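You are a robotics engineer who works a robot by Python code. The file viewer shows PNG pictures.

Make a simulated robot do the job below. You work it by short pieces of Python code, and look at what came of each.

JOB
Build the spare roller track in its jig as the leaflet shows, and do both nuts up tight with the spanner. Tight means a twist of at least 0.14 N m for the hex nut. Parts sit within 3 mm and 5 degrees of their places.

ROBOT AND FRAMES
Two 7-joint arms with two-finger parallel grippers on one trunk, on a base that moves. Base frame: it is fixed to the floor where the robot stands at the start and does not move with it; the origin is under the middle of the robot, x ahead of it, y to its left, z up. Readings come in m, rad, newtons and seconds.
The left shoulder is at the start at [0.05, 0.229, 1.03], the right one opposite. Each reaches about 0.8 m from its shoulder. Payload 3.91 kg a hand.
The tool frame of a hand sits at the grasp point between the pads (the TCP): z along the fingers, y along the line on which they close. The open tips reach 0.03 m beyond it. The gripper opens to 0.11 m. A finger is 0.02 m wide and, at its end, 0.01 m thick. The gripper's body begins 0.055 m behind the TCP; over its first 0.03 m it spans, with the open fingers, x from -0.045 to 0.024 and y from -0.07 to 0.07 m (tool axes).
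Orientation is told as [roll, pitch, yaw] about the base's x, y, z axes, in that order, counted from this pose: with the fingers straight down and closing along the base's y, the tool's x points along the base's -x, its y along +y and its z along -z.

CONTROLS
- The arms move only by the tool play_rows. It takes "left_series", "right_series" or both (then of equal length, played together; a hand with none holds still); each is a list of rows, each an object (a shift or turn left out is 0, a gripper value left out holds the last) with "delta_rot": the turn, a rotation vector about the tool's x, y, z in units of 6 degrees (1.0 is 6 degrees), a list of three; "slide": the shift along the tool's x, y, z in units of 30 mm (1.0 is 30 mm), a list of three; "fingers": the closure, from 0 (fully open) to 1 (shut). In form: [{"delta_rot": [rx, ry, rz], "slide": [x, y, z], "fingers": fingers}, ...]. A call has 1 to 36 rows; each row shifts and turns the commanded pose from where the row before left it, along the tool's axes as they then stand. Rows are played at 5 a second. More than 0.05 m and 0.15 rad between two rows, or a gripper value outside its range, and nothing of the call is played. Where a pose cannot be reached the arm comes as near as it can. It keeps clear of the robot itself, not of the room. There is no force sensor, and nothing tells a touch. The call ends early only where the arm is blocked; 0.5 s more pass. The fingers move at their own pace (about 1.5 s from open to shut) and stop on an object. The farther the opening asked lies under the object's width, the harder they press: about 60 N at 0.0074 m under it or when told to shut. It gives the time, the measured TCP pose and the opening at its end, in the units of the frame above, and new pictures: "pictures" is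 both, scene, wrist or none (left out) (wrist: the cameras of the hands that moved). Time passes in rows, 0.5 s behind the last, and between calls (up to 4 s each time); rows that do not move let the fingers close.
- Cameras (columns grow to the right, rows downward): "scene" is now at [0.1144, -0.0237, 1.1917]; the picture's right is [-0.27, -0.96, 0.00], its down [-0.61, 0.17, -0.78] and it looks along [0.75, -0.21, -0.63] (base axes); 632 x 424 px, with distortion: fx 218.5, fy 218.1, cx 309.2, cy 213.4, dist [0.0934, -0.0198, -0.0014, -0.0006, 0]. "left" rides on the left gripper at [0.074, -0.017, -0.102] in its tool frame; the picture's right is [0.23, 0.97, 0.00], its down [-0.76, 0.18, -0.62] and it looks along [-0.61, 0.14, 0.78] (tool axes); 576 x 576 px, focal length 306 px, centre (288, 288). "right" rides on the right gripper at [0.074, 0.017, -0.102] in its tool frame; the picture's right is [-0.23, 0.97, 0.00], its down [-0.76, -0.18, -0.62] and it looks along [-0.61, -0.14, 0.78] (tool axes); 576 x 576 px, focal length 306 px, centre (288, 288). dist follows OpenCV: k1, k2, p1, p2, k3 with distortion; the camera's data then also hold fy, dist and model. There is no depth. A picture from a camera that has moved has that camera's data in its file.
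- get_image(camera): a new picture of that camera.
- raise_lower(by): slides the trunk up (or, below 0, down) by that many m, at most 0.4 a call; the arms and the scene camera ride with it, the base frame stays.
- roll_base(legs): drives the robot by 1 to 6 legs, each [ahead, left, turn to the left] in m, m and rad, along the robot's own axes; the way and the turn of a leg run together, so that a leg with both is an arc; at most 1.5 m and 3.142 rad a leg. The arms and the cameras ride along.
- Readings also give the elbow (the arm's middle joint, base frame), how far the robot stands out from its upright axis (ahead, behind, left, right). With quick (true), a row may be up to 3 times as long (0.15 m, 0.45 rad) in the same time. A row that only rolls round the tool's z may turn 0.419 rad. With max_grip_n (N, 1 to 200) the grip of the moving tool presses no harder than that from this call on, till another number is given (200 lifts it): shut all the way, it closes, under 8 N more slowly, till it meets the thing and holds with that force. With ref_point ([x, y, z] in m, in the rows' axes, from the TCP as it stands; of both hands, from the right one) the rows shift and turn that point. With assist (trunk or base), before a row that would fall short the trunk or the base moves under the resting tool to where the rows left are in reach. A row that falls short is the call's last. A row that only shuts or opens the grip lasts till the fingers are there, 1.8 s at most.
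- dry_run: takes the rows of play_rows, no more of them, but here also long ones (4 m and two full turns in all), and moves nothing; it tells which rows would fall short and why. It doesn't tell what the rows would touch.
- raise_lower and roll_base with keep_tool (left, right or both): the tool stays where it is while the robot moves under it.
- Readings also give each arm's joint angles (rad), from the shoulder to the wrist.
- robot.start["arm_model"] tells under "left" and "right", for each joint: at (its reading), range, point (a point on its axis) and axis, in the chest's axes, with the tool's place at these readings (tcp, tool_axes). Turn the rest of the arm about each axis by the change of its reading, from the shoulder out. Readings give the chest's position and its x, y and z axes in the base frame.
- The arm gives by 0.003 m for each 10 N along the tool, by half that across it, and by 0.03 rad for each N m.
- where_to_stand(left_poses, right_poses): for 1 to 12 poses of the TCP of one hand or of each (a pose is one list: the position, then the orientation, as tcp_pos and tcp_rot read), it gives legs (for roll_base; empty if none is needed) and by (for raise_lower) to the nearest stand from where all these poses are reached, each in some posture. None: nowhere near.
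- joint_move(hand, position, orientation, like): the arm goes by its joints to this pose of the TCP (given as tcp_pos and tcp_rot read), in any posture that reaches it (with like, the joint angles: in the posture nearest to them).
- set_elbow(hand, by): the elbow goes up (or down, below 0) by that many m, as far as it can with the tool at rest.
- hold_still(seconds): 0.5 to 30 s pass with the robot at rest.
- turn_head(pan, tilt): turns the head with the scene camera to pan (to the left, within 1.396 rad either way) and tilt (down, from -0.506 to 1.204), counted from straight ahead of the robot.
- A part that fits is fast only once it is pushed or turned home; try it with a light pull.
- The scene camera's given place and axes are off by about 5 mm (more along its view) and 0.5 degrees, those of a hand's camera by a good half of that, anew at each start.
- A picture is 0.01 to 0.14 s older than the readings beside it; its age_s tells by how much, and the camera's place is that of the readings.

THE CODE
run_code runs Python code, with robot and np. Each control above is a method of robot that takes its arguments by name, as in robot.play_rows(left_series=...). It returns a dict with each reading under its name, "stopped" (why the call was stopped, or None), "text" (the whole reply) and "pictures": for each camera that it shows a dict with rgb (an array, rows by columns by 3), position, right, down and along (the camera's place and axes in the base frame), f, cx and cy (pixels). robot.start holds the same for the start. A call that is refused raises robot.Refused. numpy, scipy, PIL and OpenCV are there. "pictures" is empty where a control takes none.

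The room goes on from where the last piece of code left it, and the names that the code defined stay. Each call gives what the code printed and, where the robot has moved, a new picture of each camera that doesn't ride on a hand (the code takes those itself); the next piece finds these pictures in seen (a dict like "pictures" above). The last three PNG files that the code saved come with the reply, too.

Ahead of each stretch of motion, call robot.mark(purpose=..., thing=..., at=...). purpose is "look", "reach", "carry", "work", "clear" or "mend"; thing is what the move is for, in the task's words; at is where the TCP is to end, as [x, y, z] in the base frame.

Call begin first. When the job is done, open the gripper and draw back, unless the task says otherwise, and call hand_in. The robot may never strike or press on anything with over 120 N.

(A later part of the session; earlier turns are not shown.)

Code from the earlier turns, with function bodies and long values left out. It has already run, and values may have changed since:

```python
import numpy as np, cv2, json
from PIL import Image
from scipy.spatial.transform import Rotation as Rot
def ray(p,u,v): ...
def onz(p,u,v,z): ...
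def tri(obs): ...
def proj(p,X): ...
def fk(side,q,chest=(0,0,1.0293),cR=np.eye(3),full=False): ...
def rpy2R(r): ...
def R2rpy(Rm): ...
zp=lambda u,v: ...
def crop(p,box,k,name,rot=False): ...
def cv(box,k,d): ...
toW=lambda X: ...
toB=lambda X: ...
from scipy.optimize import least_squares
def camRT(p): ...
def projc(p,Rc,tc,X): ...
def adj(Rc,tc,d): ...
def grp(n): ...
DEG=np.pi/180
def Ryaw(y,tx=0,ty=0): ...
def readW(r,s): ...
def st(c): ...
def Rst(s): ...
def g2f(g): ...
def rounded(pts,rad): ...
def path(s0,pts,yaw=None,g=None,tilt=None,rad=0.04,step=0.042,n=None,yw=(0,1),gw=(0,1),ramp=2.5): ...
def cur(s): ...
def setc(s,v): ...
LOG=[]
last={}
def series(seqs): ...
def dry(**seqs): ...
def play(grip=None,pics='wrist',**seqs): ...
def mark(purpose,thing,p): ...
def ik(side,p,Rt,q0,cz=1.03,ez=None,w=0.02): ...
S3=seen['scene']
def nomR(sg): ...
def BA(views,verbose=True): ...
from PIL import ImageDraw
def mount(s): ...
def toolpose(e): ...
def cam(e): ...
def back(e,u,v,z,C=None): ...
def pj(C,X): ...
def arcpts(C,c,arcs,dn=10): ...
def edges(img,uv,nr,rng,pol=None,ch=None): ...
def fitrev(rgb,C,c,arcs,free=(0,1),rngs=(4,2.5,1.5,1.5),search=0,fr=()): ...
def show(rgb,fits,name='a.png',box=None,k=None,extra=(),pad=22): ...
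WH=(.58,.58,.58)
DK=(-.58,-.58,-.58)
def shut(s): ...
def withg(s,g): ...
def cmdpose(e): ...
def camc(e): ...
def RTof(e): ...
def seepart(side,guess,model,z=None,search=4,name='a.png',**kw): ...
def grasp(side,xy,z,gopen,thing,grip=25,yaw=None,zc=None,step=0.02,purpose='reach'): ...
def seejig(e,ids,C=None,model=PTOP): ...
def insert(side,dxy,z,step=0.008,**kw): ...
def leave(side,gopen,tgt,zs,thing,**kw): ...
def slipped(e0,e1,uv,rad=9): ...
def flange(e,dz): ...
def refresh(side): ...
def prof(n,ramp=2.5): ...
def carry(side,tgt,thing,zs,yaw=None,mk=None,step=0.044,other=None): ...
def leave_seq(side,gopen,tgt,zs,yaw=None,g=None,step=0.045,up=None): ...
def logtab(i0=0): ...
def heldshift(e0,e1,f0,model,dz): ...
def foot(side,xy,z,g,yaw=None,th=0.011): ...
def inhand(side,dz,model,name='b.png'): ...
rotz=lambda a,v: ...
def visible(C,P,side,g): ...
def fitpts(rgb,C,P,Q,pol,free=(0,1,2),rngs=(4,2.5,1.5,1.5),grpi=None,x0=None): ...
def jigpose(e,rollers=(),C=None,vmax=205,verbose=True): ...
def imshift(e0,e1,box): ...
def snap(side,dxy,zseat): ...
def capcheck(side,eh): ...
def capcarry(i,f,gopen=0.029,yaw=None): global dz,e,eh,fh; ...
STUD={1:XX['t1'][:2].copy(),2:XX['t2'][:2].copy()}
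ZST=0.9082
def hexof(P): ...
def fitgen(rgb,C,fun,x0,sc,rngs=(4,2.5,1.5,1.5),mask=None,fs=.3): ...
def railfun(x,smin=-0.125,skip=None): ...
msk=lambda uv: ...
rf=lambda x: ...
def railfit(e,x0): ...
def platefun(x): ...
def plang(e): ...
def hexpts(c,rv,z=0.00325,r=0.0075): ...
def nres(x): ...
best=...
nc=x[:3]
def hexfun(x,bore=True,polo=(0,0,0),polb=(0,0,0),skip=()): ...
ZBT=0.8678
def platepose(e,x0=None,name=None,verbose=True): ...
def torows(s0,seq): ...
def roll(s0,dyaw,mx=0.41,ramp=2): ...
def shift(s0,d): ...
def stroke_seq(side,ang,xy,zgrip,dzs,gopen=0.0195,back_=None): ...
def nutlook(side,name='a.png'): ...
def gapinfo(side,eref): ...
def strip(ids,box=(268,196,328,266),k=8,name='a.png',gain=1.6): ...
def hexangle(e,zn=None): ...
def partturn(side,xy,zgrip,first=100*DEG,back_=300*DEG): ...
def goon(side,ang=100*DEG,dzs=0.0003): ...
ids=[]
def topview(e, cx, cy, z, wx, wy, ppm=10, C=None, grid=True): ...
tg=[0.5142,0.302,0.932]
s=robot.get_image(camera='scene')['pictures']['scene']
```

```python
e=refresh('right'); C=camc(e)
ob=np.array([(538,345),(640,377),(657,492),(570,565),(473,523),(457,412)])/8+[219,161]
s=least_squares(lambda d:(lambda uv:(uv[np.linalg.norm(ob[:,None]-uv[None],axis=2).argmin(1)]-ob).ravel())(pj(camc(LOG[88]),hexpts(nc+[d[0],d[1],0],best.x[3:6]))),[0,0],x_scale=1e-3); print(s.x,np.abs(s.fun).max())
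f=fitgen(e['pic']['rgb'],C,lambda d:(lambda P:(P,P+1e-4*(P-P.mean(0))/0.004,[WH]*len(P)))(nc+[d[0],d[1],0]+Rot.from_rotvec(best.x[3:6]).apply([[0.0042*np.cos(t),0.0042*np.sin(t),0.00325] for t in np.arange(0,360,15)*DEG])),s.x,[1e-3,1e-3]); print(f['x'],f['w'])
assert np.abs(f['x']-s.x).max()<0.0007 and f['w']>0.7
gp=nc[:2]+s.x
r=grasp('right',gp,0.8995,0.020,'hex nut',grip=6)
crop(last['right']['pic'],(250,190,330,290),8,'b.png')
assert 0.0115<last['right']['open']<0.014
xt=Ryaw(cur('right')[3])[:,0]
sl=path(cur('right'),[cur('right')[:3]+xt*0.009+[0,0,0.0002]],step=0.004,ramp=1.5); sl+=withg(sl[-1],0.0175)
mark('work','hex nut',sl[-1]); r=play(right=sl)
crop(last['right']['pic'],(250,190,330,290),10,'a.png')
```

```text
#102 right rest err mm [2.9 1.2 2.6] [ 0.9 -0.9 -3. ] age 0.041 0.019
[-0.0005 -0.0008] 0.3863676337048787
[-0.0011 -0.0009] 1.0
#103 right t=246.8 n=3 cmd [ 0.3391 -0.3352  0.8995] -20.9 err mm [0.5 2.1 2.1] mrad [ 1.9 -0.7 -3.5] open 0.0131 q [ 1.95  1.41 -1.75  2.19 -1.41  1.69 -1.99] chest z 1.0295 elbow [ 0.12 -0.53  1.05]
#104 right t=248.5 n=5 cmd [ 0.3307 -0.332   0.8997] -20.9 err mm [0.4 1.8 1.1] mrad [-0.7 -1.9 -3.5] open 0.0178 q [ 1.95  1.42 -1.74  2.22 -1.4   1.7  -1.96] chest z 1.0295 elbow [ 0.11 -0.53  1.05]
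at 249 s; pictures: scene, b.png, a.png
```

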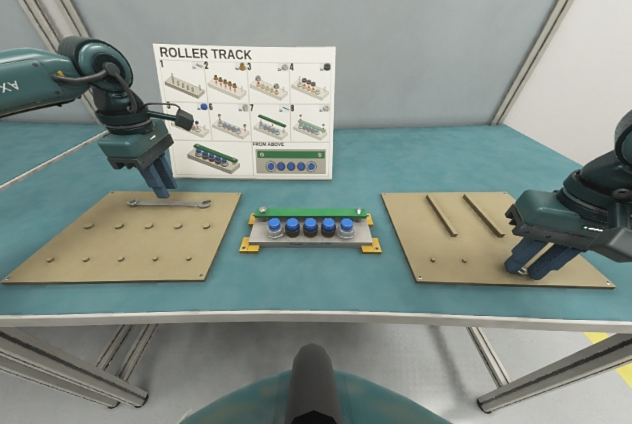

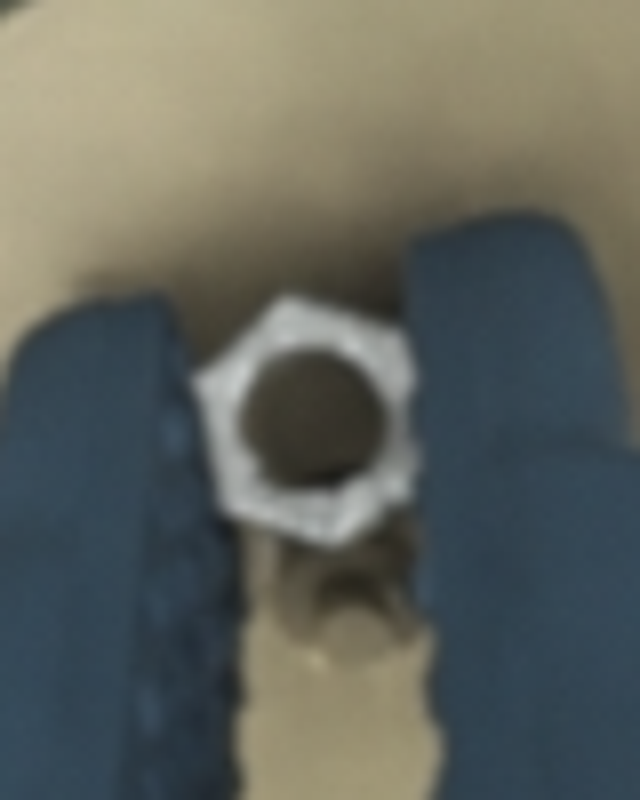

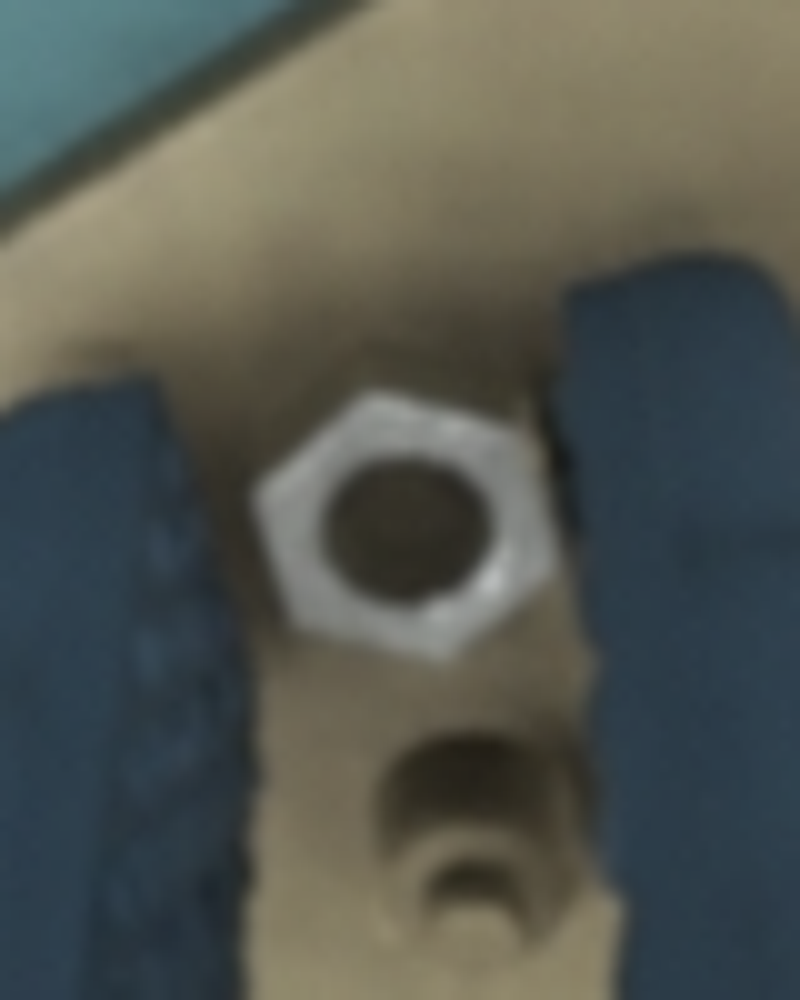

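```python
e=last['right']; zoff=(toolpose(e)[1][2]+toolpose(LOG[103])[1][2]-e['cmd'][2]-LOG[103]['cmd'][2])/2; print('z offset',zoff)
x0=[*back(e,290.7,243,ZBT+0.0065-0.001,camc(e)),e['cmd'][3],0.0064,0.0043]
f=fitgen(e['pic']['rgb'],camc(e),lambda x:hexfun(x,polo=DK,polb=WH),x0,[1e-3,1e-3,0,.1,1e-3,1e-3]); print(f['x'],(f['x'][3]-e['cmd'][3])/DEG,f['rms'],np.abs(f['res']).max(),(f['x'][:2]-e['cmd'][:2])*1e3)
show(e['pic']['rgb'],[f],'c.png',k=10)
assert f['rms']<0.25 and abs(f['x'][4]-0.0064)<0.0004
c0=cur('right'); tg=np.array([f['x'][0],f['x'][1],0.8987])
sl=path(c0,[tg],yaw=f['x'][3],step=0.003,ramp=1); sl+=shut(sl[-1]); mark('reach','hex nut',tg); r=play(right=sl,grip=12)
eg=last['right']; assert 0.0118<eg['open']<0.0135
dzn=0.8987+0.001-ZBT
fg=fitgen(eg['pic']['rgb'],camc(eg),lambda x:hexfun(x,polo=DK,polb=WH,skip=(1,4)),[*eg['cmd'][:2],eg['cmd'][2]-dzn+0.0065,eg['cmd'][3],0.0064,0.0043],[1e-3,1e-3,0,.1,0,0]); print(fg['x'][:3]-eg['cmd'][:3],(fg['x'][3]-eg['cmd'][3])/DEG,fg['rms'])
show(eg['pic']['rgb'],[fg],'b.png',k=10)
Y2=30*DEG
off=rotz(Y2-eg['cmd'][3],fg['x'][:3]-eg['cmd'][:3])
tg=[STUD[2][0]-0.0018-off[0],STUD[2][1]-0.001-off[1],ZST+0.014+dzn]
c0=cur('right'); sl=path(c0,[[c0[0],c0[1],0.968],[tg[0],tg[1],0.968],tg],yaw=Y2,yw=(0.1,0.95),rad=((0.04,0.05),(0.04,0.012)),step=0.04,ramp=(2.5,5))
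sq=sl+[np.array([*tg[:2],0.935,Y2+y*DEG,0,0,0]) for y in (0,-100,-200,-300)]; t=dry(right=sq); print(len(sl),t); assert t.startswith('every')
mark('carry','hex nut',[*tg[:2],ZST+dzn]); r=play(right=sl)
e=last['right']; crop(e['pic'],(190,130,410,330),5,'a.png')
```

```text
z offset 0.001932863823782105
[ 0.3302 -0.3314  0.8733 -0.3668  0.0067  0.0041] -0.12732924175778412 0.07758665110916901 0.7396320948472731 [-0.4754  0.5045]
box (253, 207, 327, 277) k 10
#105 right t=250.0 n=2 cmd [ 0.3302 -0.3314  0.8987] -21.0 err mm [0.3 1.1 1.5] mrad [ 0.   0.  -1.2] open 0.0126 q [ 1.95  1.42 -1.74  2.23 -1.4   1.69 -1.96] chest z 1.0295 elbow [ 0.11 -0.53  1.05]
[-0.      0.     -0.0254] -1.3680582036708646 0.20814352702260472
box (255, 210, 325, 279) k 10
13 every row is in reach
#106 right t=252.9 n=13 cmd [ 0.4461 -0.0969  0.9541] 30.0 err mm [ 0.9 -0.   1.3] mrad [ 4.5  0.3 -5.6] open 0.0126 q [ 1.92  0.52 -1.66  1.7  -1.25  1.62 -2.49] chest z 1.0312 elbow [ 0.31 -0.36  1.12]
at 253 s; pictures: scene, c.png, b.png, a.png
```

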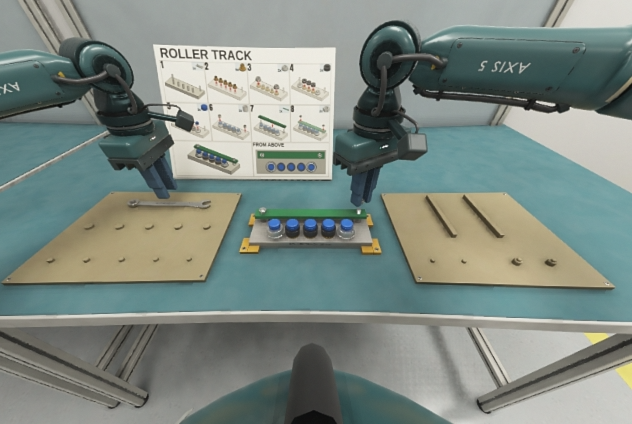

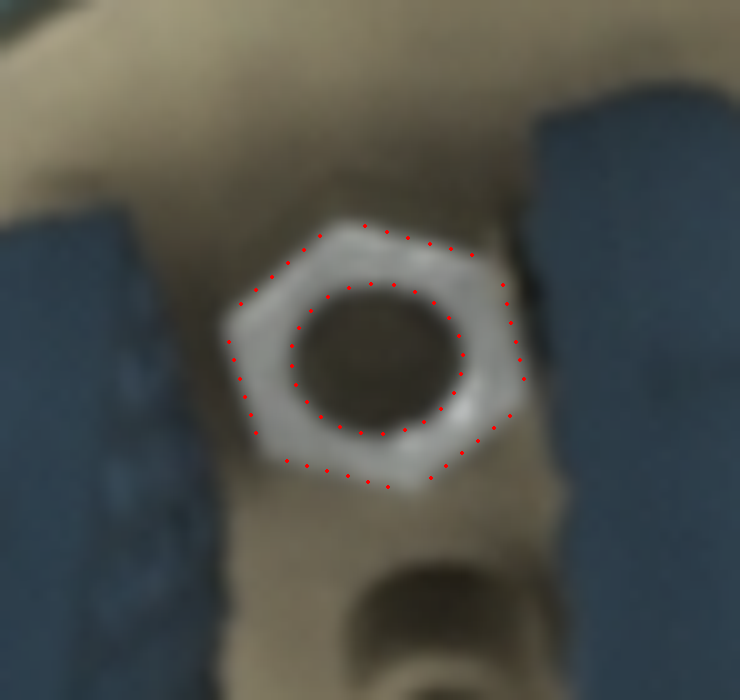

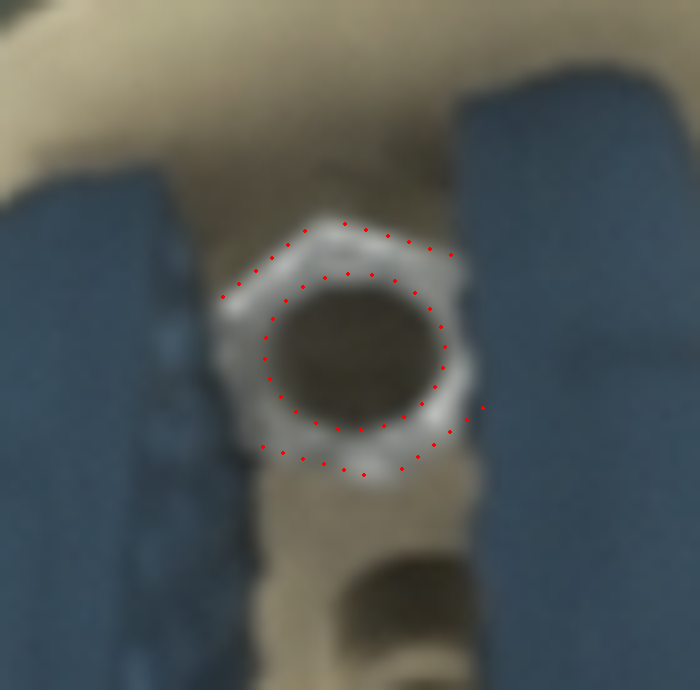

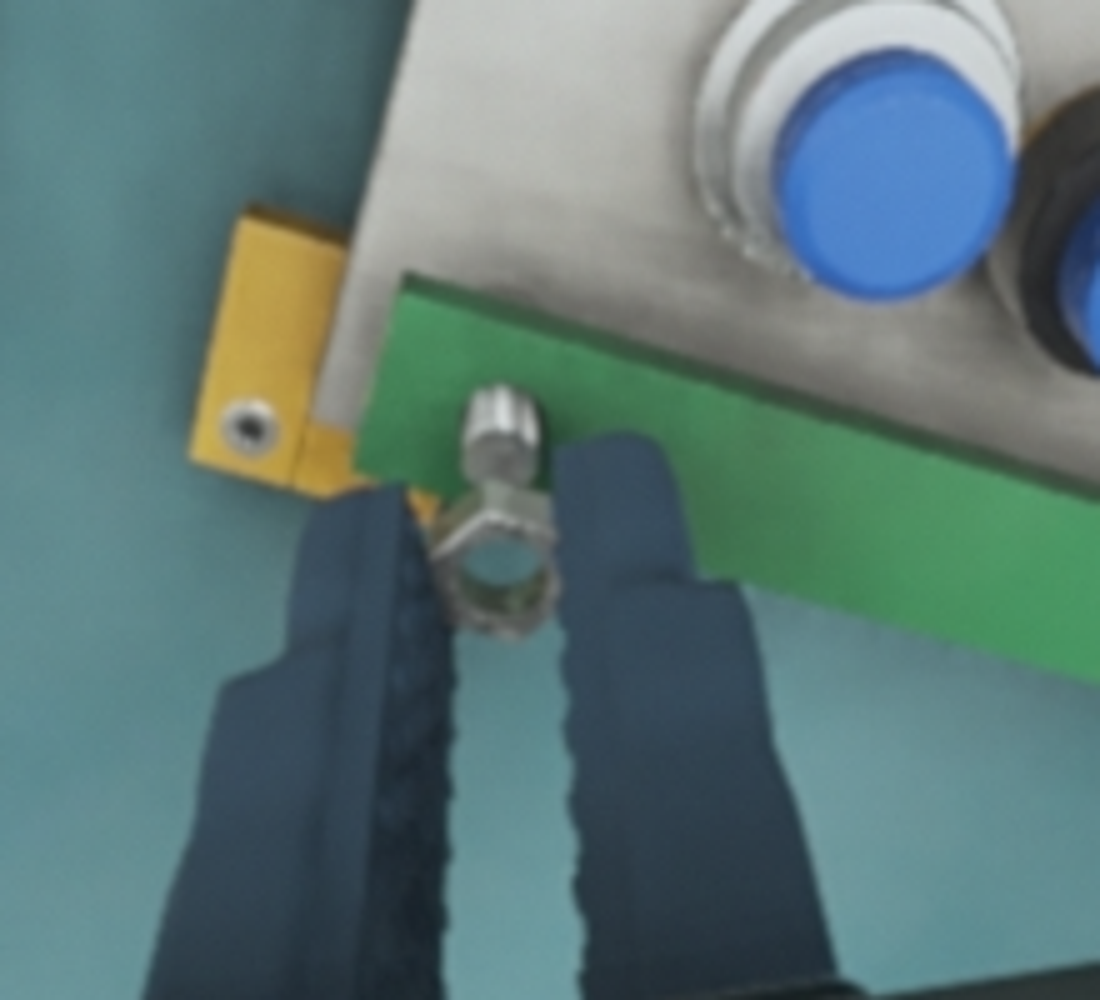

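```python
C=camc(e); fp=platepose(e); sp=np.array([*STUD[2],ZST])+fp['d']; print('stud by plate',sp,'on the stud plane',back(e,*pj(C,sp)[0],ZST,C))
sd=back(e,190+503/5,130+458/5,ZST,C); print('direct',sd)
nut=np.array([*(e['cmd'][:2]+off[:2]),e['cmd'][2]-dzn+0.0065])
a1=pj(C,arcpts(C,sd,[(3.05,0,-180,170),(3.9,-1,-90,90),(3.9,-9.5,-90,90)],dn=15)[0]); a2=pj(C,hexfun([*nut,e['cmd'][3],0.0065,0.0041])[0])
show(e['pic']['rgb'],[dict(uv=a2)],extra=[a1],k=14,pad=12); print('correction',(sd-nut)[:2]*1e3)
```

```text
hand by jig [ 0.4483 -0.0956  0.954 ] minus cmd [ 2.24  1.22 -0.07] rms 0.13 n 252
stud by plate [ 0.4456 -0.0971  0.9083] on the stud plane [ 0.4456 -0.0971  0.9082]
direct [ 0.4438 -0.0972  0.9082]
box (263, 195, 316, 269) k 14
correction [-2.1956 -0.3282]
at 253 s; pictures: a.png
```

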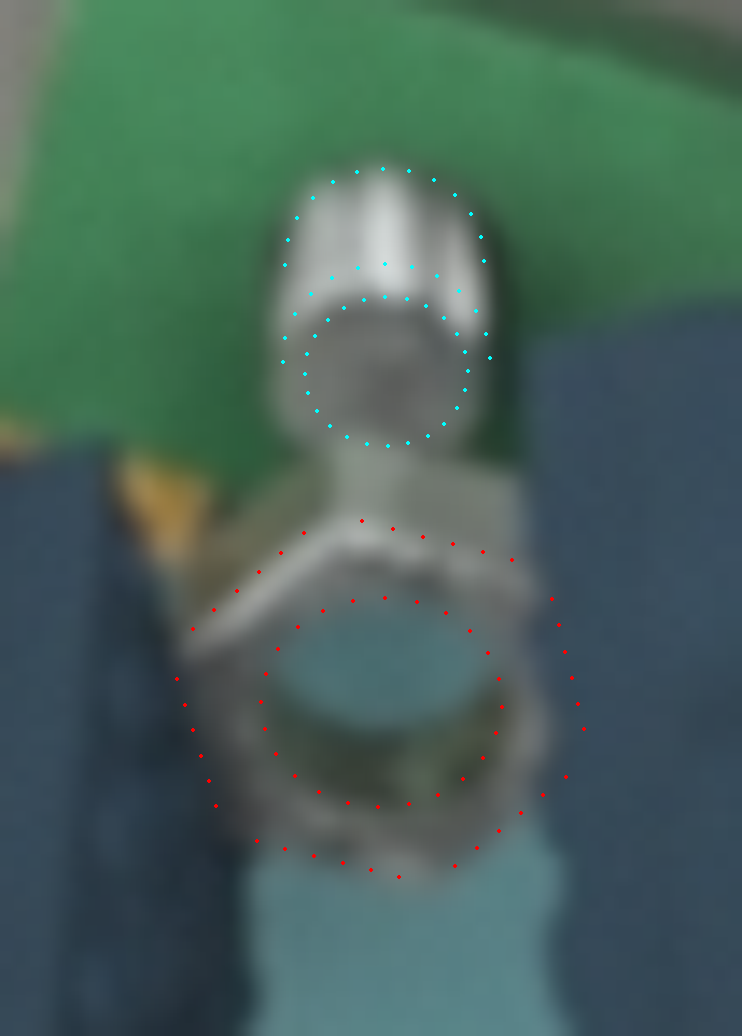

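```python
for e in LOG[84:]:
    print(e['i'],e.get('side'),np.round(e['cmd'][:3],4),round(e['cmd'][3]/DEG,1),np.round((e['p']-e['cmd'][:3])*1e3,1),{k:e[k] for k in e if k in('open','op','opening')})
print(LOG[-1].keys())
e=last['right']; crop(e['pic'],(0,0,576,576),1.6,'a.png'); crop(e['pic'],(220,170,370,320),6,'b.png')
```

```text
84 right [ 0.4262 -0.2928  0.94  ] -91.0 [2.5 1.3 1.3] {'open': 0.0341}
85 right [ 0.4256 -0.2925  0.9087] -90.9 [2.9 1.2 1.2] {'open': 0.0206}
86 right [0.4472 0.017  0.9439] -91.1 [-0.1  2.5  0.2] {'open': 0.0206}
87 right [0.4473 0.0171 0.9222] -91.1 [1.3 0.7 2. ] {'open': 0.0206}
88 right [ 0.3386 -0.3344  0.93  ] -20.9 [0.  1.1 1.3] {'open': 0.0234}
89 left [0.4055 0.2884 0.932 ] 161.3 [-2.8 -0.4 -0.9] {'open': 0.0251}
90 left [0.4052 0.2894 0.8998] 160.4 [-2.1  0.1  0.9] {'open': 0.0125}
91 left [0.4521 0.0928 0.9542] 270.0 [-1.3 -0.6 -0.6] {'open': 0.0125}
92 left [0.4519 0.0936 0.9367] 270.0 [-2.3 -0.5  0.2] {'open': 0.0126}
93 left [0.4519 0.0936 0.9337] 270.0 [-2.3 -0.5  3.2] {'open': 0.0125}
94 left [0.4519 0.0936 0.9352] -30.0 [-2.  -0.1 -0.2] {'open': 0.0125}
95 left [0.4518 0.0942 0.9344] -30.0 [-1.6 -1.3 -1.3] {'open': 0.0126}
96 left [0.4518 0.0942 0.9334] -30.0 [-2.5  0.2 -0.2] {'open': 0.0126}
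97 left [0.4518 0.0942 0.9326] -30.0 [-2.1  1.  -0.3] {'open': 0.0128}
98 left [0.4518 0.0942 0.9324] 170.0 [-2.3  1.  -0.1] {'open': 0.0125}
99 left [0.4518 0.0942 0.9321] 70.0 [-2.   1.1  0. ] {'open': 0.0129}
100 left [0.4518 0.0942 0.9318] -30.0 [-2.   0.9  0.3] {'open': 0.0142}
101 left [0.5142 0.302  0.932 ] 89.2 [-2.3  0.1  0.6] {'open': 0.0229}
102 right [ 0.3386 -0.3344  0.93  ] -20.9 [2.9 1.2 2.6] {'open': 0.0234}
103 right [ 0.3391 -0.3352  0.8995] -20.9 [0.5 2.1 2.1] {'open': 0.0131}
104 right [ 0.3307 -0.332   0.8997] -20.9 [0.4 1.8 1.1] {'open': 0.0178}
105 right [ 0.3302 -0.3314  0.8987] -21.0 [0.3 1.1 1.5] {'open': 0.0126}
106 right [ 0.4461 -0.0969  0.9541] 30.0 [ 0.9 -0.   1.3] {'open': 0.0126}
dict_keys(['side', 'cmd', 'p', 'R', 'q', 'open', 'pic', 't', 'chest', 'i'])
at 253 s; pictures: a.png, b.png
```

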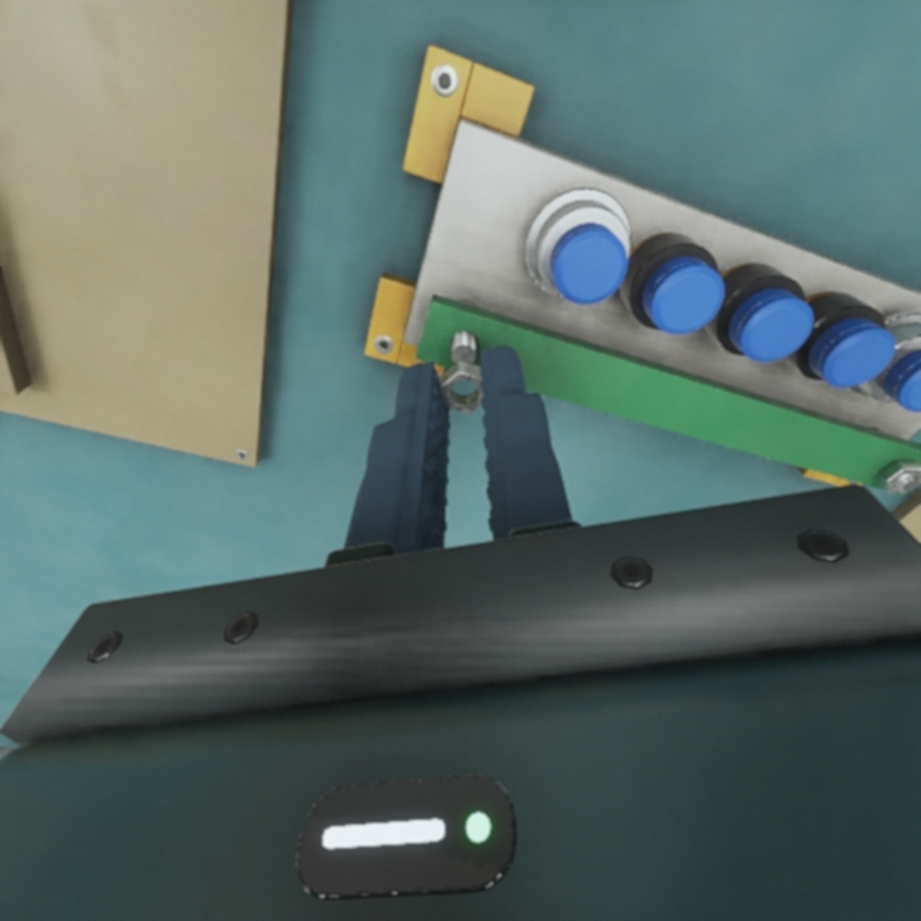

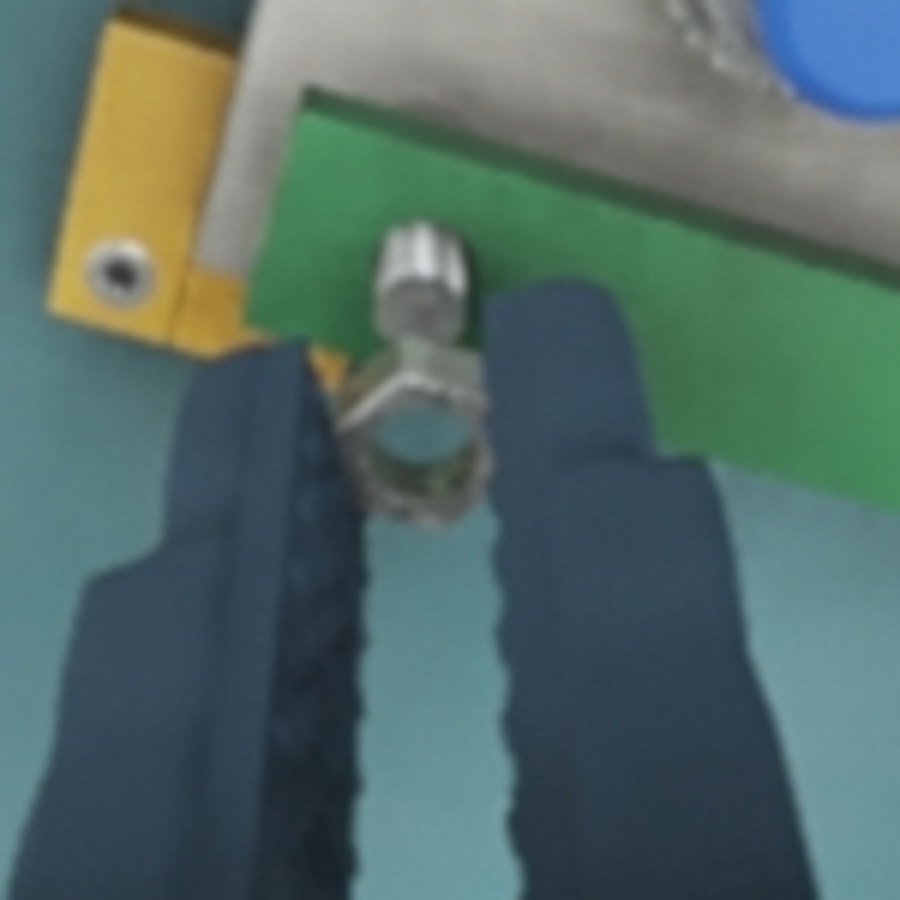

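```python
e=last['right']; C=camc(e)
f=platepose(e)
print('tool',toolpose(e)[1]-e['cmd'][:3])
for zz in (0.8985,0.8995):
    fs=fitrev(e['pic']['rgb'],C,[0.4452,-0.0972,zz],[(4,0,-75,75,(1,-.5,1)),(4,3,75,95,(1,-.5,1)),(4,3,-95,-75,(1,-.5,1)),(4,6,75,95,(1,-.5,1)),(4,6,-95,-75,(1,-.5,1))])
    print(zz,fs['c'],fs['rms'],fs['w'])
fh=fitgen(e['pic']['rgb'],C,lambda x:hexfun(x,skip=()),[e['cmd'][0],e['cmd'][1],e['cmd'][2]-dzn+0.0065,e['cmd'][3],0.0064,0.004],[1e-3,1e-3,0,.05,1e-3,1e-3])
print(fh['x'],fh['x'][:2]-e['cmd'][:2],fh['rms'])
t=np.arange(0,360,10)*DEG
ring=lambda c,r,z: pj(C,np.stack([c[0]+r*np.cos(t),c[1]+r*np.sin(t),0*t+z],1))
show(e['pic']['rgb'],[fs,fh],'a.png',extra=[ring(fs['c'],0.004,0.9075),ring(fs['c'],0.003,0.9085)],k=12,pad=10)
crop(LOG[91]['pic'],(220,170,370,320),6,'b.png')
```

```text
hand by jig [ 0.4483 -0.0956  0.954 ] minus cmd [ 2.24  1.22 -0.07] rms 0.13 n 252
tool [0.0012 0.0001 0.0022]
0.8985 [ 0.4469 -0.0978  0.8985] 0.0 0.13474595239338824
0.8995 [ 0.4482 -0.0944  0.8995] 0.16340097047174607 0.5691696929939091
[ 0.4456 -0.0975  0.9287  0.5237  0.0057  0.0051] [-0.0005 -0.0006] 0.2832884752332414
box (266, 206, 312, 265) k 12
at 253 s; pictures: a.png, b.png
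```

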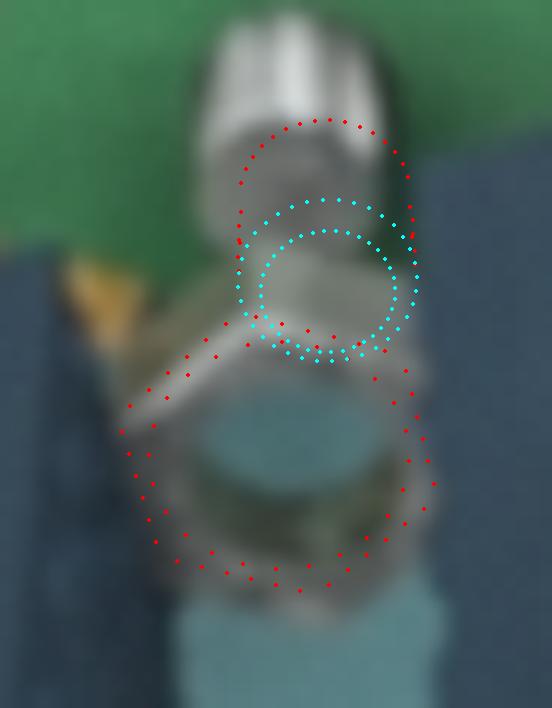

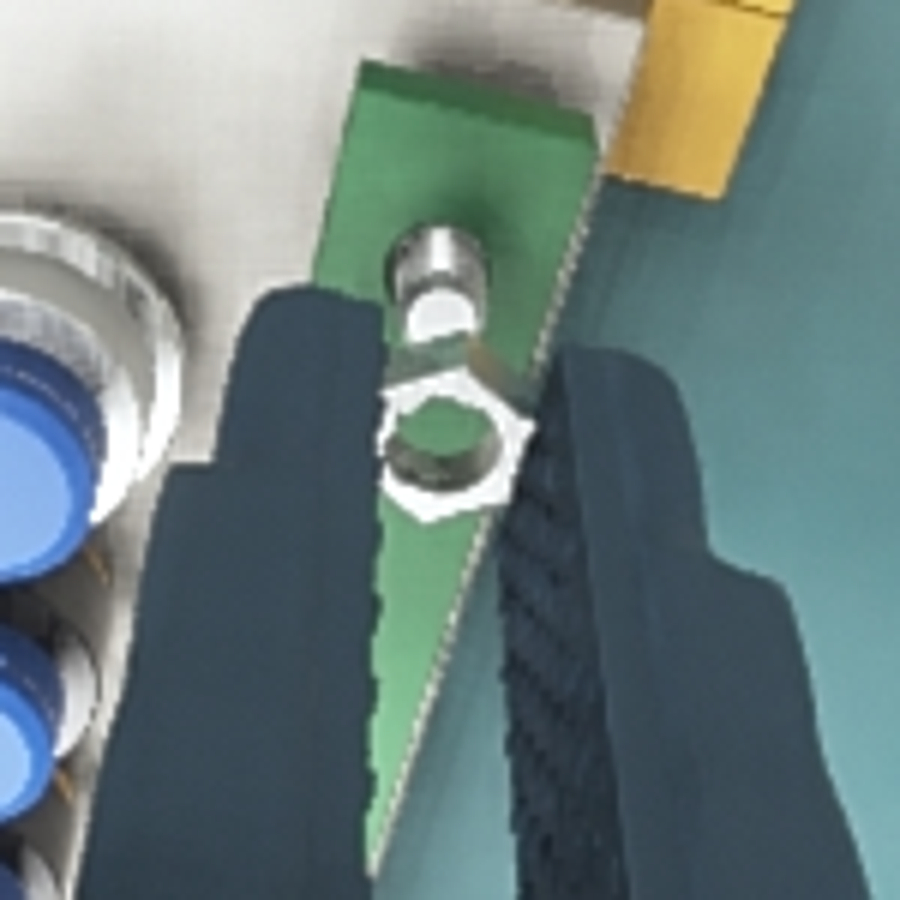

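```python
pol=(-1,0.3,-1)
ims=[]
for ee,c0 in ((last['right'],[0.4452,-0.0972]),(LOG[91],[0.4519,0.0938])):
    C=camc(ee); zz=0.8995
    fs=fitrev(ee['pic']['rgb'],C,[*c0,zz],[(4,0,-60,60,pol),(4,3,80,100,pol),(4,3,-100,-80,pol),(4,6,80,100,pol),(4,6,-100,-80,pol)],rngs=(2.5,1.5,1.5))
    print(fs['c'],fs['c'][:2]-ee['cmd'][:2],fs['rms'],fs['w'])
    ring=lambda c,r,z: pj(C,np.stack([c[0]+r*np.cos(t),c[1]+r*np.sin(t),0*t+z],1))
    P,_,_=hexfun([ee['cmd'][0],ee['cmd'][1],ee['cmd'][2]-dzn+0.0065,ee['cmd'][3],0.0065,0.0042])
    ims.append(np.array(show(ee['pic']['rgb'],[fs],None,box=(264,198,316,268),extra=[ring(fs['c'],0.004,0.9075),ring(fs['c'],0.003,0.9085),pj(C,P)],k=12)))
Image.fromarray(np.hstack(ims)).save('a.png')
```

```text
[ 0.4441 -0.0974  0.8995] [-0.002  -0.0005] 0.19811021328006917 1.0
box (264, 198, 316, 268) k 12
[0.4516 0.094  0.8995] [-0.0005  0.0011] 0.28517157067771887 1.0
box (264, 198, 316, 268) k 12
at 253 s; pictures: a.png
```

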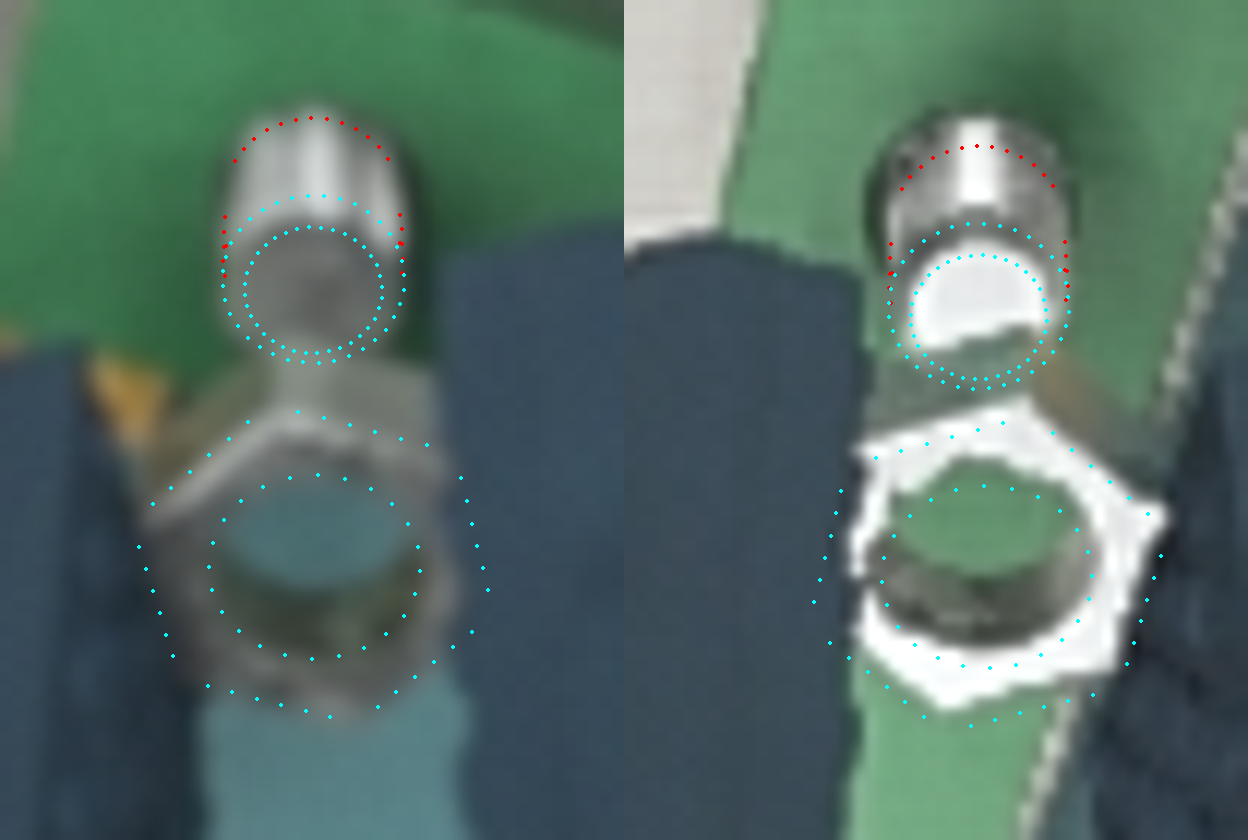

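```python
mark('carry','hex nut',[0.4448,-0.0973,0.9346])
insert('right',(-0.0013,-0.0004),0.9346,step=0.005)
e=last['right']; f=platepose(e); print('tool',toolpose(e)[1]-e['cmd'][:3])
print(imshift(LOG[106],e,(277,232,300,256)))
a=[np.array(Image.fromarray(x['pic']['rgb']).crop((240,180,340,290)).resize((600,660),Image.BICUBIC)) for x in (LOG[106],e)]
Image.fromarray(np.hstack(a)).save('a.png')
```

```text
#107 right t=254.4 n=6 cmd [ 0.4448 -0.0973  0.9346] 30.0 err mm [0.6 0.5 1.7] mrad [3.1 0.6 2.4] open 0.0126 q [ 1.89  0.53 -1.67  1.72 -1.29  1.58 -2.48] chest z 1.0313 elbow [ 0.31 -0.37  1.12]
hand by jig [ 0.4476 -0.096   0.9344] minus cmd [ 2.81  1.27 -0.2 ] rms 0.15 n 217
tool [0.0015 0.0005 0.0023]
(array([-0.37,  0.63], dtype=float32), 0.881)
at 254 s; pictures: scene, a.png
```

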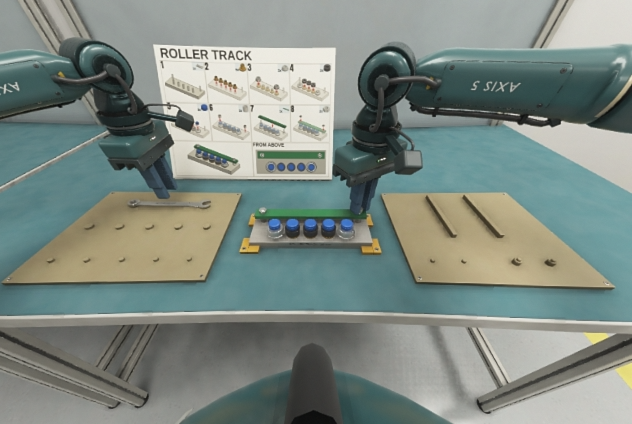

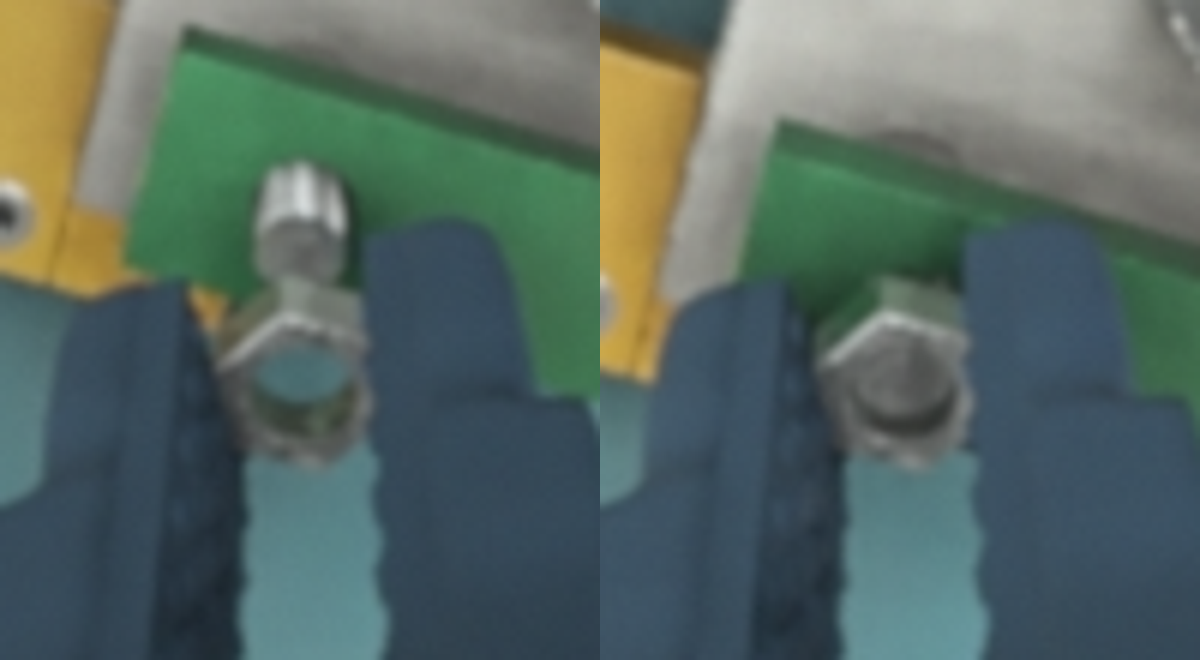

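```python
XY2=np.array([0.4453,-0.0972])
mark('work','hex nut',[*XY2,0.9335])
b=roll(cur('right'),-300*DEG,mx=0.33)
for v in b: v[:3]=[*XY2,0.9335]
play(right=b)
e=last['right']; f=platepose(e); print('tool',toolpose(e)[1]-e['cmd'][:3]); hexangle(e)
a=[np.array(Image.fromarray(x['pic']['rgb']).crop((240,180,340,290)).resize((600,660),Image.BICUBIC)) for x in (LOG[107],e)]
Image.fromarray(np.hstack(a)).save('a.png')
```

```text
#108 right t=258.4 n=18 cmd [ 0.4453 -0.0972  0.9335] -270.0 err mm [1.7 0.8 1.4] mrad [-2.   2.  -7.8] open 0.0127 q [ 2.35  0.33 -2.3   1.72 -0.84  1.17  2.53] chest z 1.0311 elbow [ 0.27 -0.32  1.23]
hand by jig [ 0.4468 -0.0949  0.9319] minus cmd [ 1.47  2.27 -1.56] rms 0.05 n 88
tool [0.0017 0.001  0.0013]
hex vs fingers [33.3  0.  -0.4  0. ]
at 258 s; pictures: scene, a.png
```

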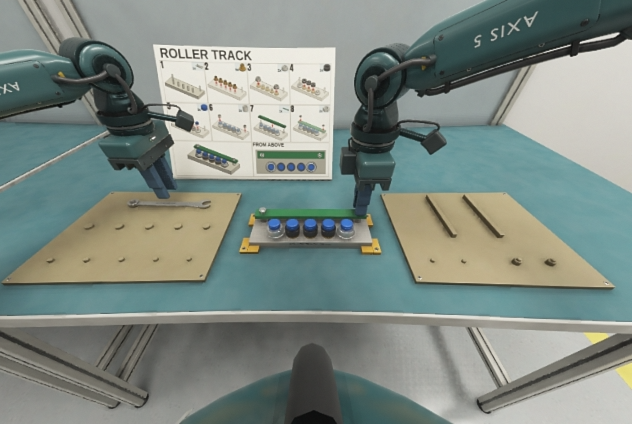

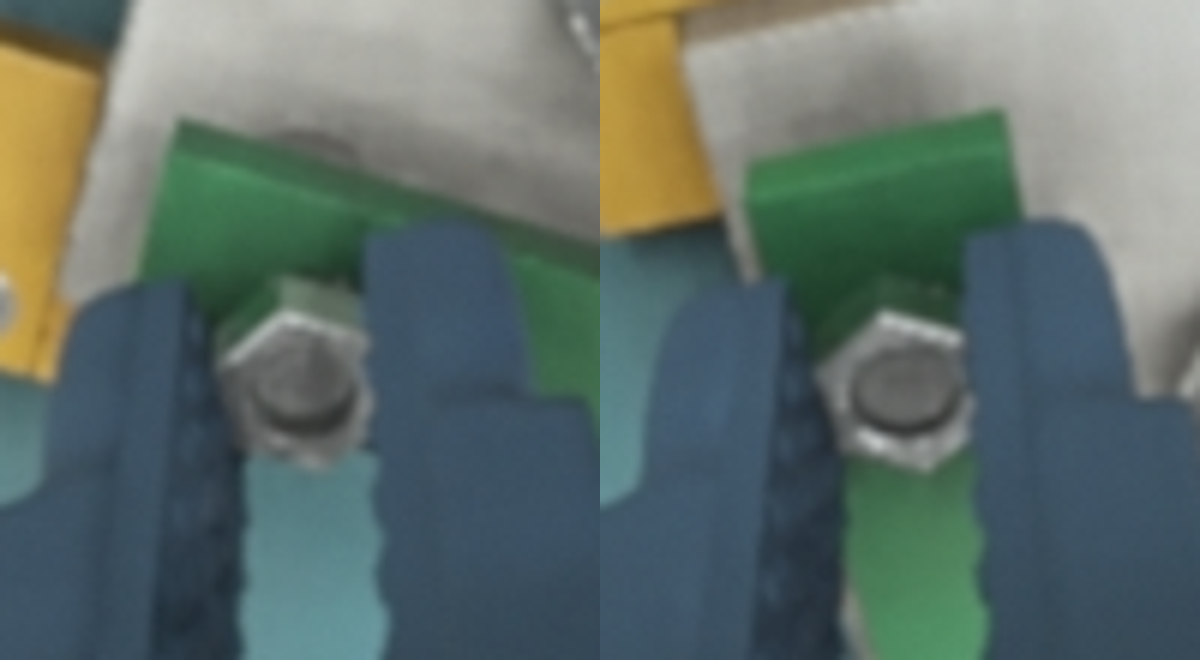

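```python
mark('work','hex nut',[*XY2,0.9314])
ids=[]
for zg in (0.9340,0.9330,0.9322):
    play(grip=5,right=stroke_seq('right',300*DEG,XY2,zg,0.0008)); e=last['right']; ids.append(e['i']); h=hexangle(e)
    if e['open']>0.0131 or abs(h[1])>7: print('slip'); break
cr=lambda i:np.array(Image.fromarray(LOG[i]['pic']['rgb']).crop((260,205,320,275)).resize((300,350),Image.BICUBIC))
top=[cr(i) for i in [108]+ids]; bot=[cr(i) for i in (94,95,96,97)][:len(top)]
Image.fromarray(np.vstack([np.hstack(top),np.hstack(bot)])).save('a.png')
```

```text
#109 right t=266.2 n=32 cmd [ 0.4453 -0.0972  0.9332] -270.0 err mm [1.4 0.8 0.3] mrad [ 1.  -0.  -5.8] open 0.0128 q [ 2.33  0.35 -2.26  1.72 -0.87  1.19  2.55] chest z 1.029 elbow [ 0.27 -0.32  1.22]
hex vs fingers [30.2  3.  -0.4 -0.4]
#110 right t=274.1 n=32 cmd [ 0.4453 -0.0972  0.9322] -270.0 err mm [1.4 2.  0.3] mrad [ 5.  -1.   1.2] open 0.0126 q [ 2.32  0.36 -2.26  1.72 -0.88  1.19  2.55] chest z 1.0294 elbow [ 0.28 -0.33  1.22]
hex vs fingers [33.6  0.  -0.4  0. ]
#111 right t=282.2 n=32 cmd [ 0.4453 -0.0972  0.9314] -270.0 err mm [2.  0.4 1.7] mrad [ 1.  -1.   1.2] open 0.0129 q [ 2.31  0.37 -2.23  1.72 -0.9   1.2   2.56] chest z 1.0286 elbow [ 0.28 -0.33  1.22]
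hex vs fingers [31.2  0.  -0.4  0. ]
at 282 s; pictures: scene, a.png
```

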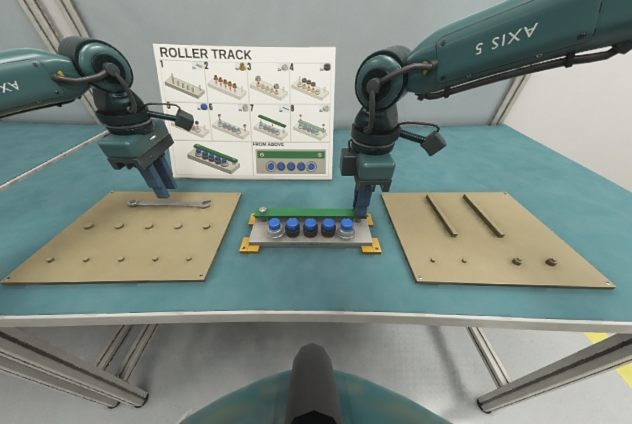

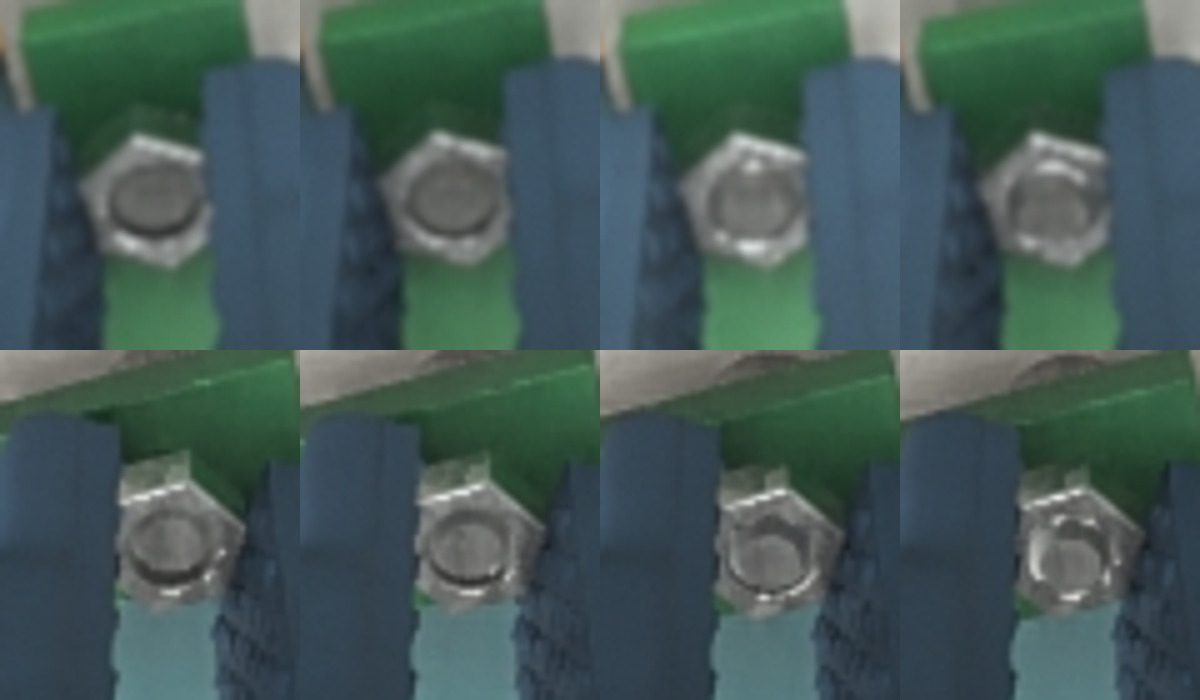

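```python
mark('work','hex nut',[*XY2,0.9309])
partturn('right',XY2,0.9315); e=last['right']; ids=[e['i']]; h=hexangle(e)
for k in range(2):
    if e['open']>0.0131 or abs(h[1])>7: print('slip'); break
    goon('right'); e=last['right']; ids.append(e['i']); h=hexangle(e)
top=[cr(i) for i in ids]; bot=[cr(i) for i in (98,99,100)][:len(top)]
Image.fromarray(np.vstack([np.hstack(top),np.hstack(bot)])).save('a.png')
```

```text
#112 right t=288.6 n=24 cmd [ 0.4453 -0.0972  0.9312] -70.0 err mm [2.  0.9 2.3] mrad [ 0.9  3.5 -1.3] open 0.0126 q [ 1.96  0.51 -1.77  1.72 -1.24  1.52 -0.76] chest z 1.0294 elbow [ 0.31 -0.36  1.13]
hex vs fingers [46.8 -6.  -0.4  0. ]
#113 right t=290.4 n=7 cmd [ 0.4453 -0.0972  0.9309] -170.0 err mm [2.  0.6 2.3] mrad [ 1.8 -4.8 -3.1] open 0.0129 q [ 2.11  0.47 -1.97  1.73 -1.12  1.38  0.94] chest z 1.0295 elbow [ 0.3  -0.36  1.17]
hex vs fingers [47.4  3.   0.4  0. ]
#114 right t=292.2 n=7 cmd [ 0.4453 -0.0972  0.9306] -270.0 err mm [2.1 0.4 2. ] mrad [ 4.   1.  -1.8] open 0.0145 q [ 2.3   0.37 -2.23  1.72 -0.91  1.21  2.56] chest z 1.0295 elbow [ 0.28 -0.33  1.22]
hex vs fingers [35.  21.  -0.4  0. ]
at 292 s; pictures: scene, a.png
```

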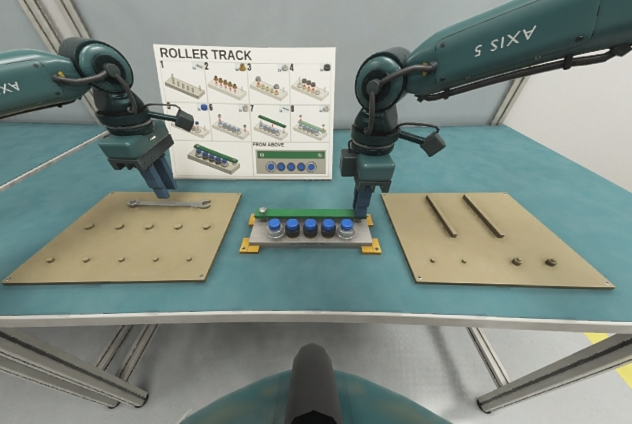

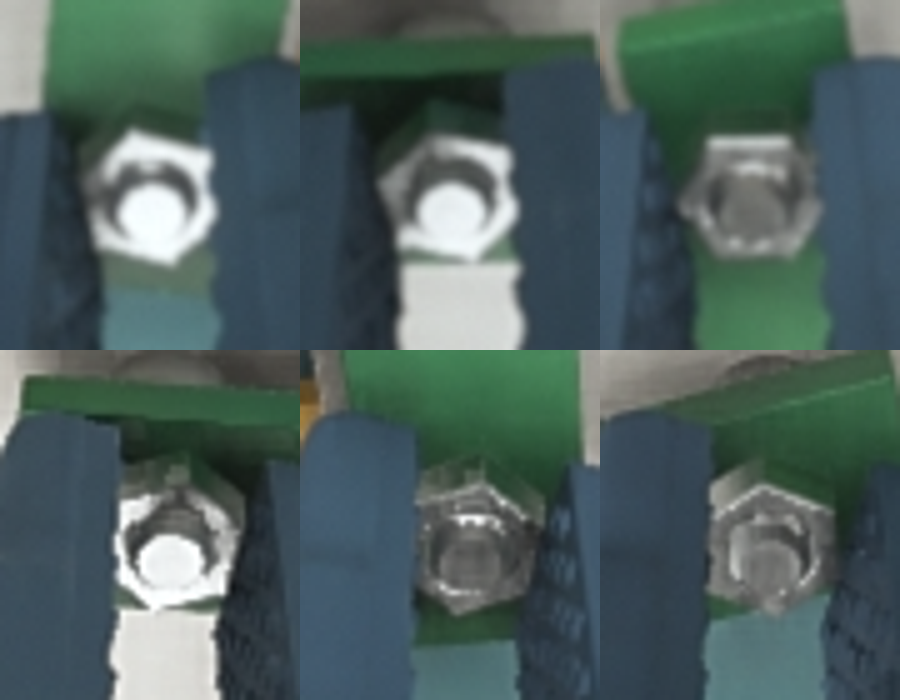

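```python
e=last['right']
a=topview(e,0.4453,-0.0972,0.9045,0.03,0.03,ppm=20,grid=False)
e1=LOG[100]; b=topview(e1,0.4518,0.0942,0.9058,0.03,0.03,ppm=20,grid=False)
Image.fromarray(np.hstack([b,a])).save('b.png')
for ee,zz in ((e,0.9045),(e1,0.9058)):
    h=hexangle(ee,zz)
    fh=fitgen(ee['pic']['rgb'],camc(ee),lambda x:hexfun(x,bore=False),[ee['cmd'][0]+h[2]*1e-3,ee['cmd'][1]+h[3]*1e-3,zz,ee['cmd'][3]+h[1]*DEG,0.0064,0.004],[1e-3,1e-3,0,.05,1e-3,0],rngs=(1.5,1.2,1.))
    print(fh['x'],(fh['x'][3]/DEG+30)%60-30,fh['rms'])
el=refresh('left')
Image.fromarray(topview(el,0.514,0.31,0.8728,0.06,0.2,ppm=7)).save('a.png'); crop(el['pic'],(0,0,576,576),1.6,'c.png')
```

```text
hex vs fingers [34.8 21.  -0.4  0.4]
[ 0.4449 -0.0971  0.9045 -4.3678  0.0065  0.004 ] -10.256588643926392 0.15544254514476308
hex vs fingers [30.4 21.  -0.4  0.4]
[ 0.451   0.0945  0.9058 -0.2239  0.0059  0.004 ] -12.825879902974712 0.17993911511223676
#115 left rest err mm [-2.4 -1.6  0.9] [ 4.   1.7 -0.1] age 0.034 0.04
at 292 s; pictures: b.png, a.png, c.png
```

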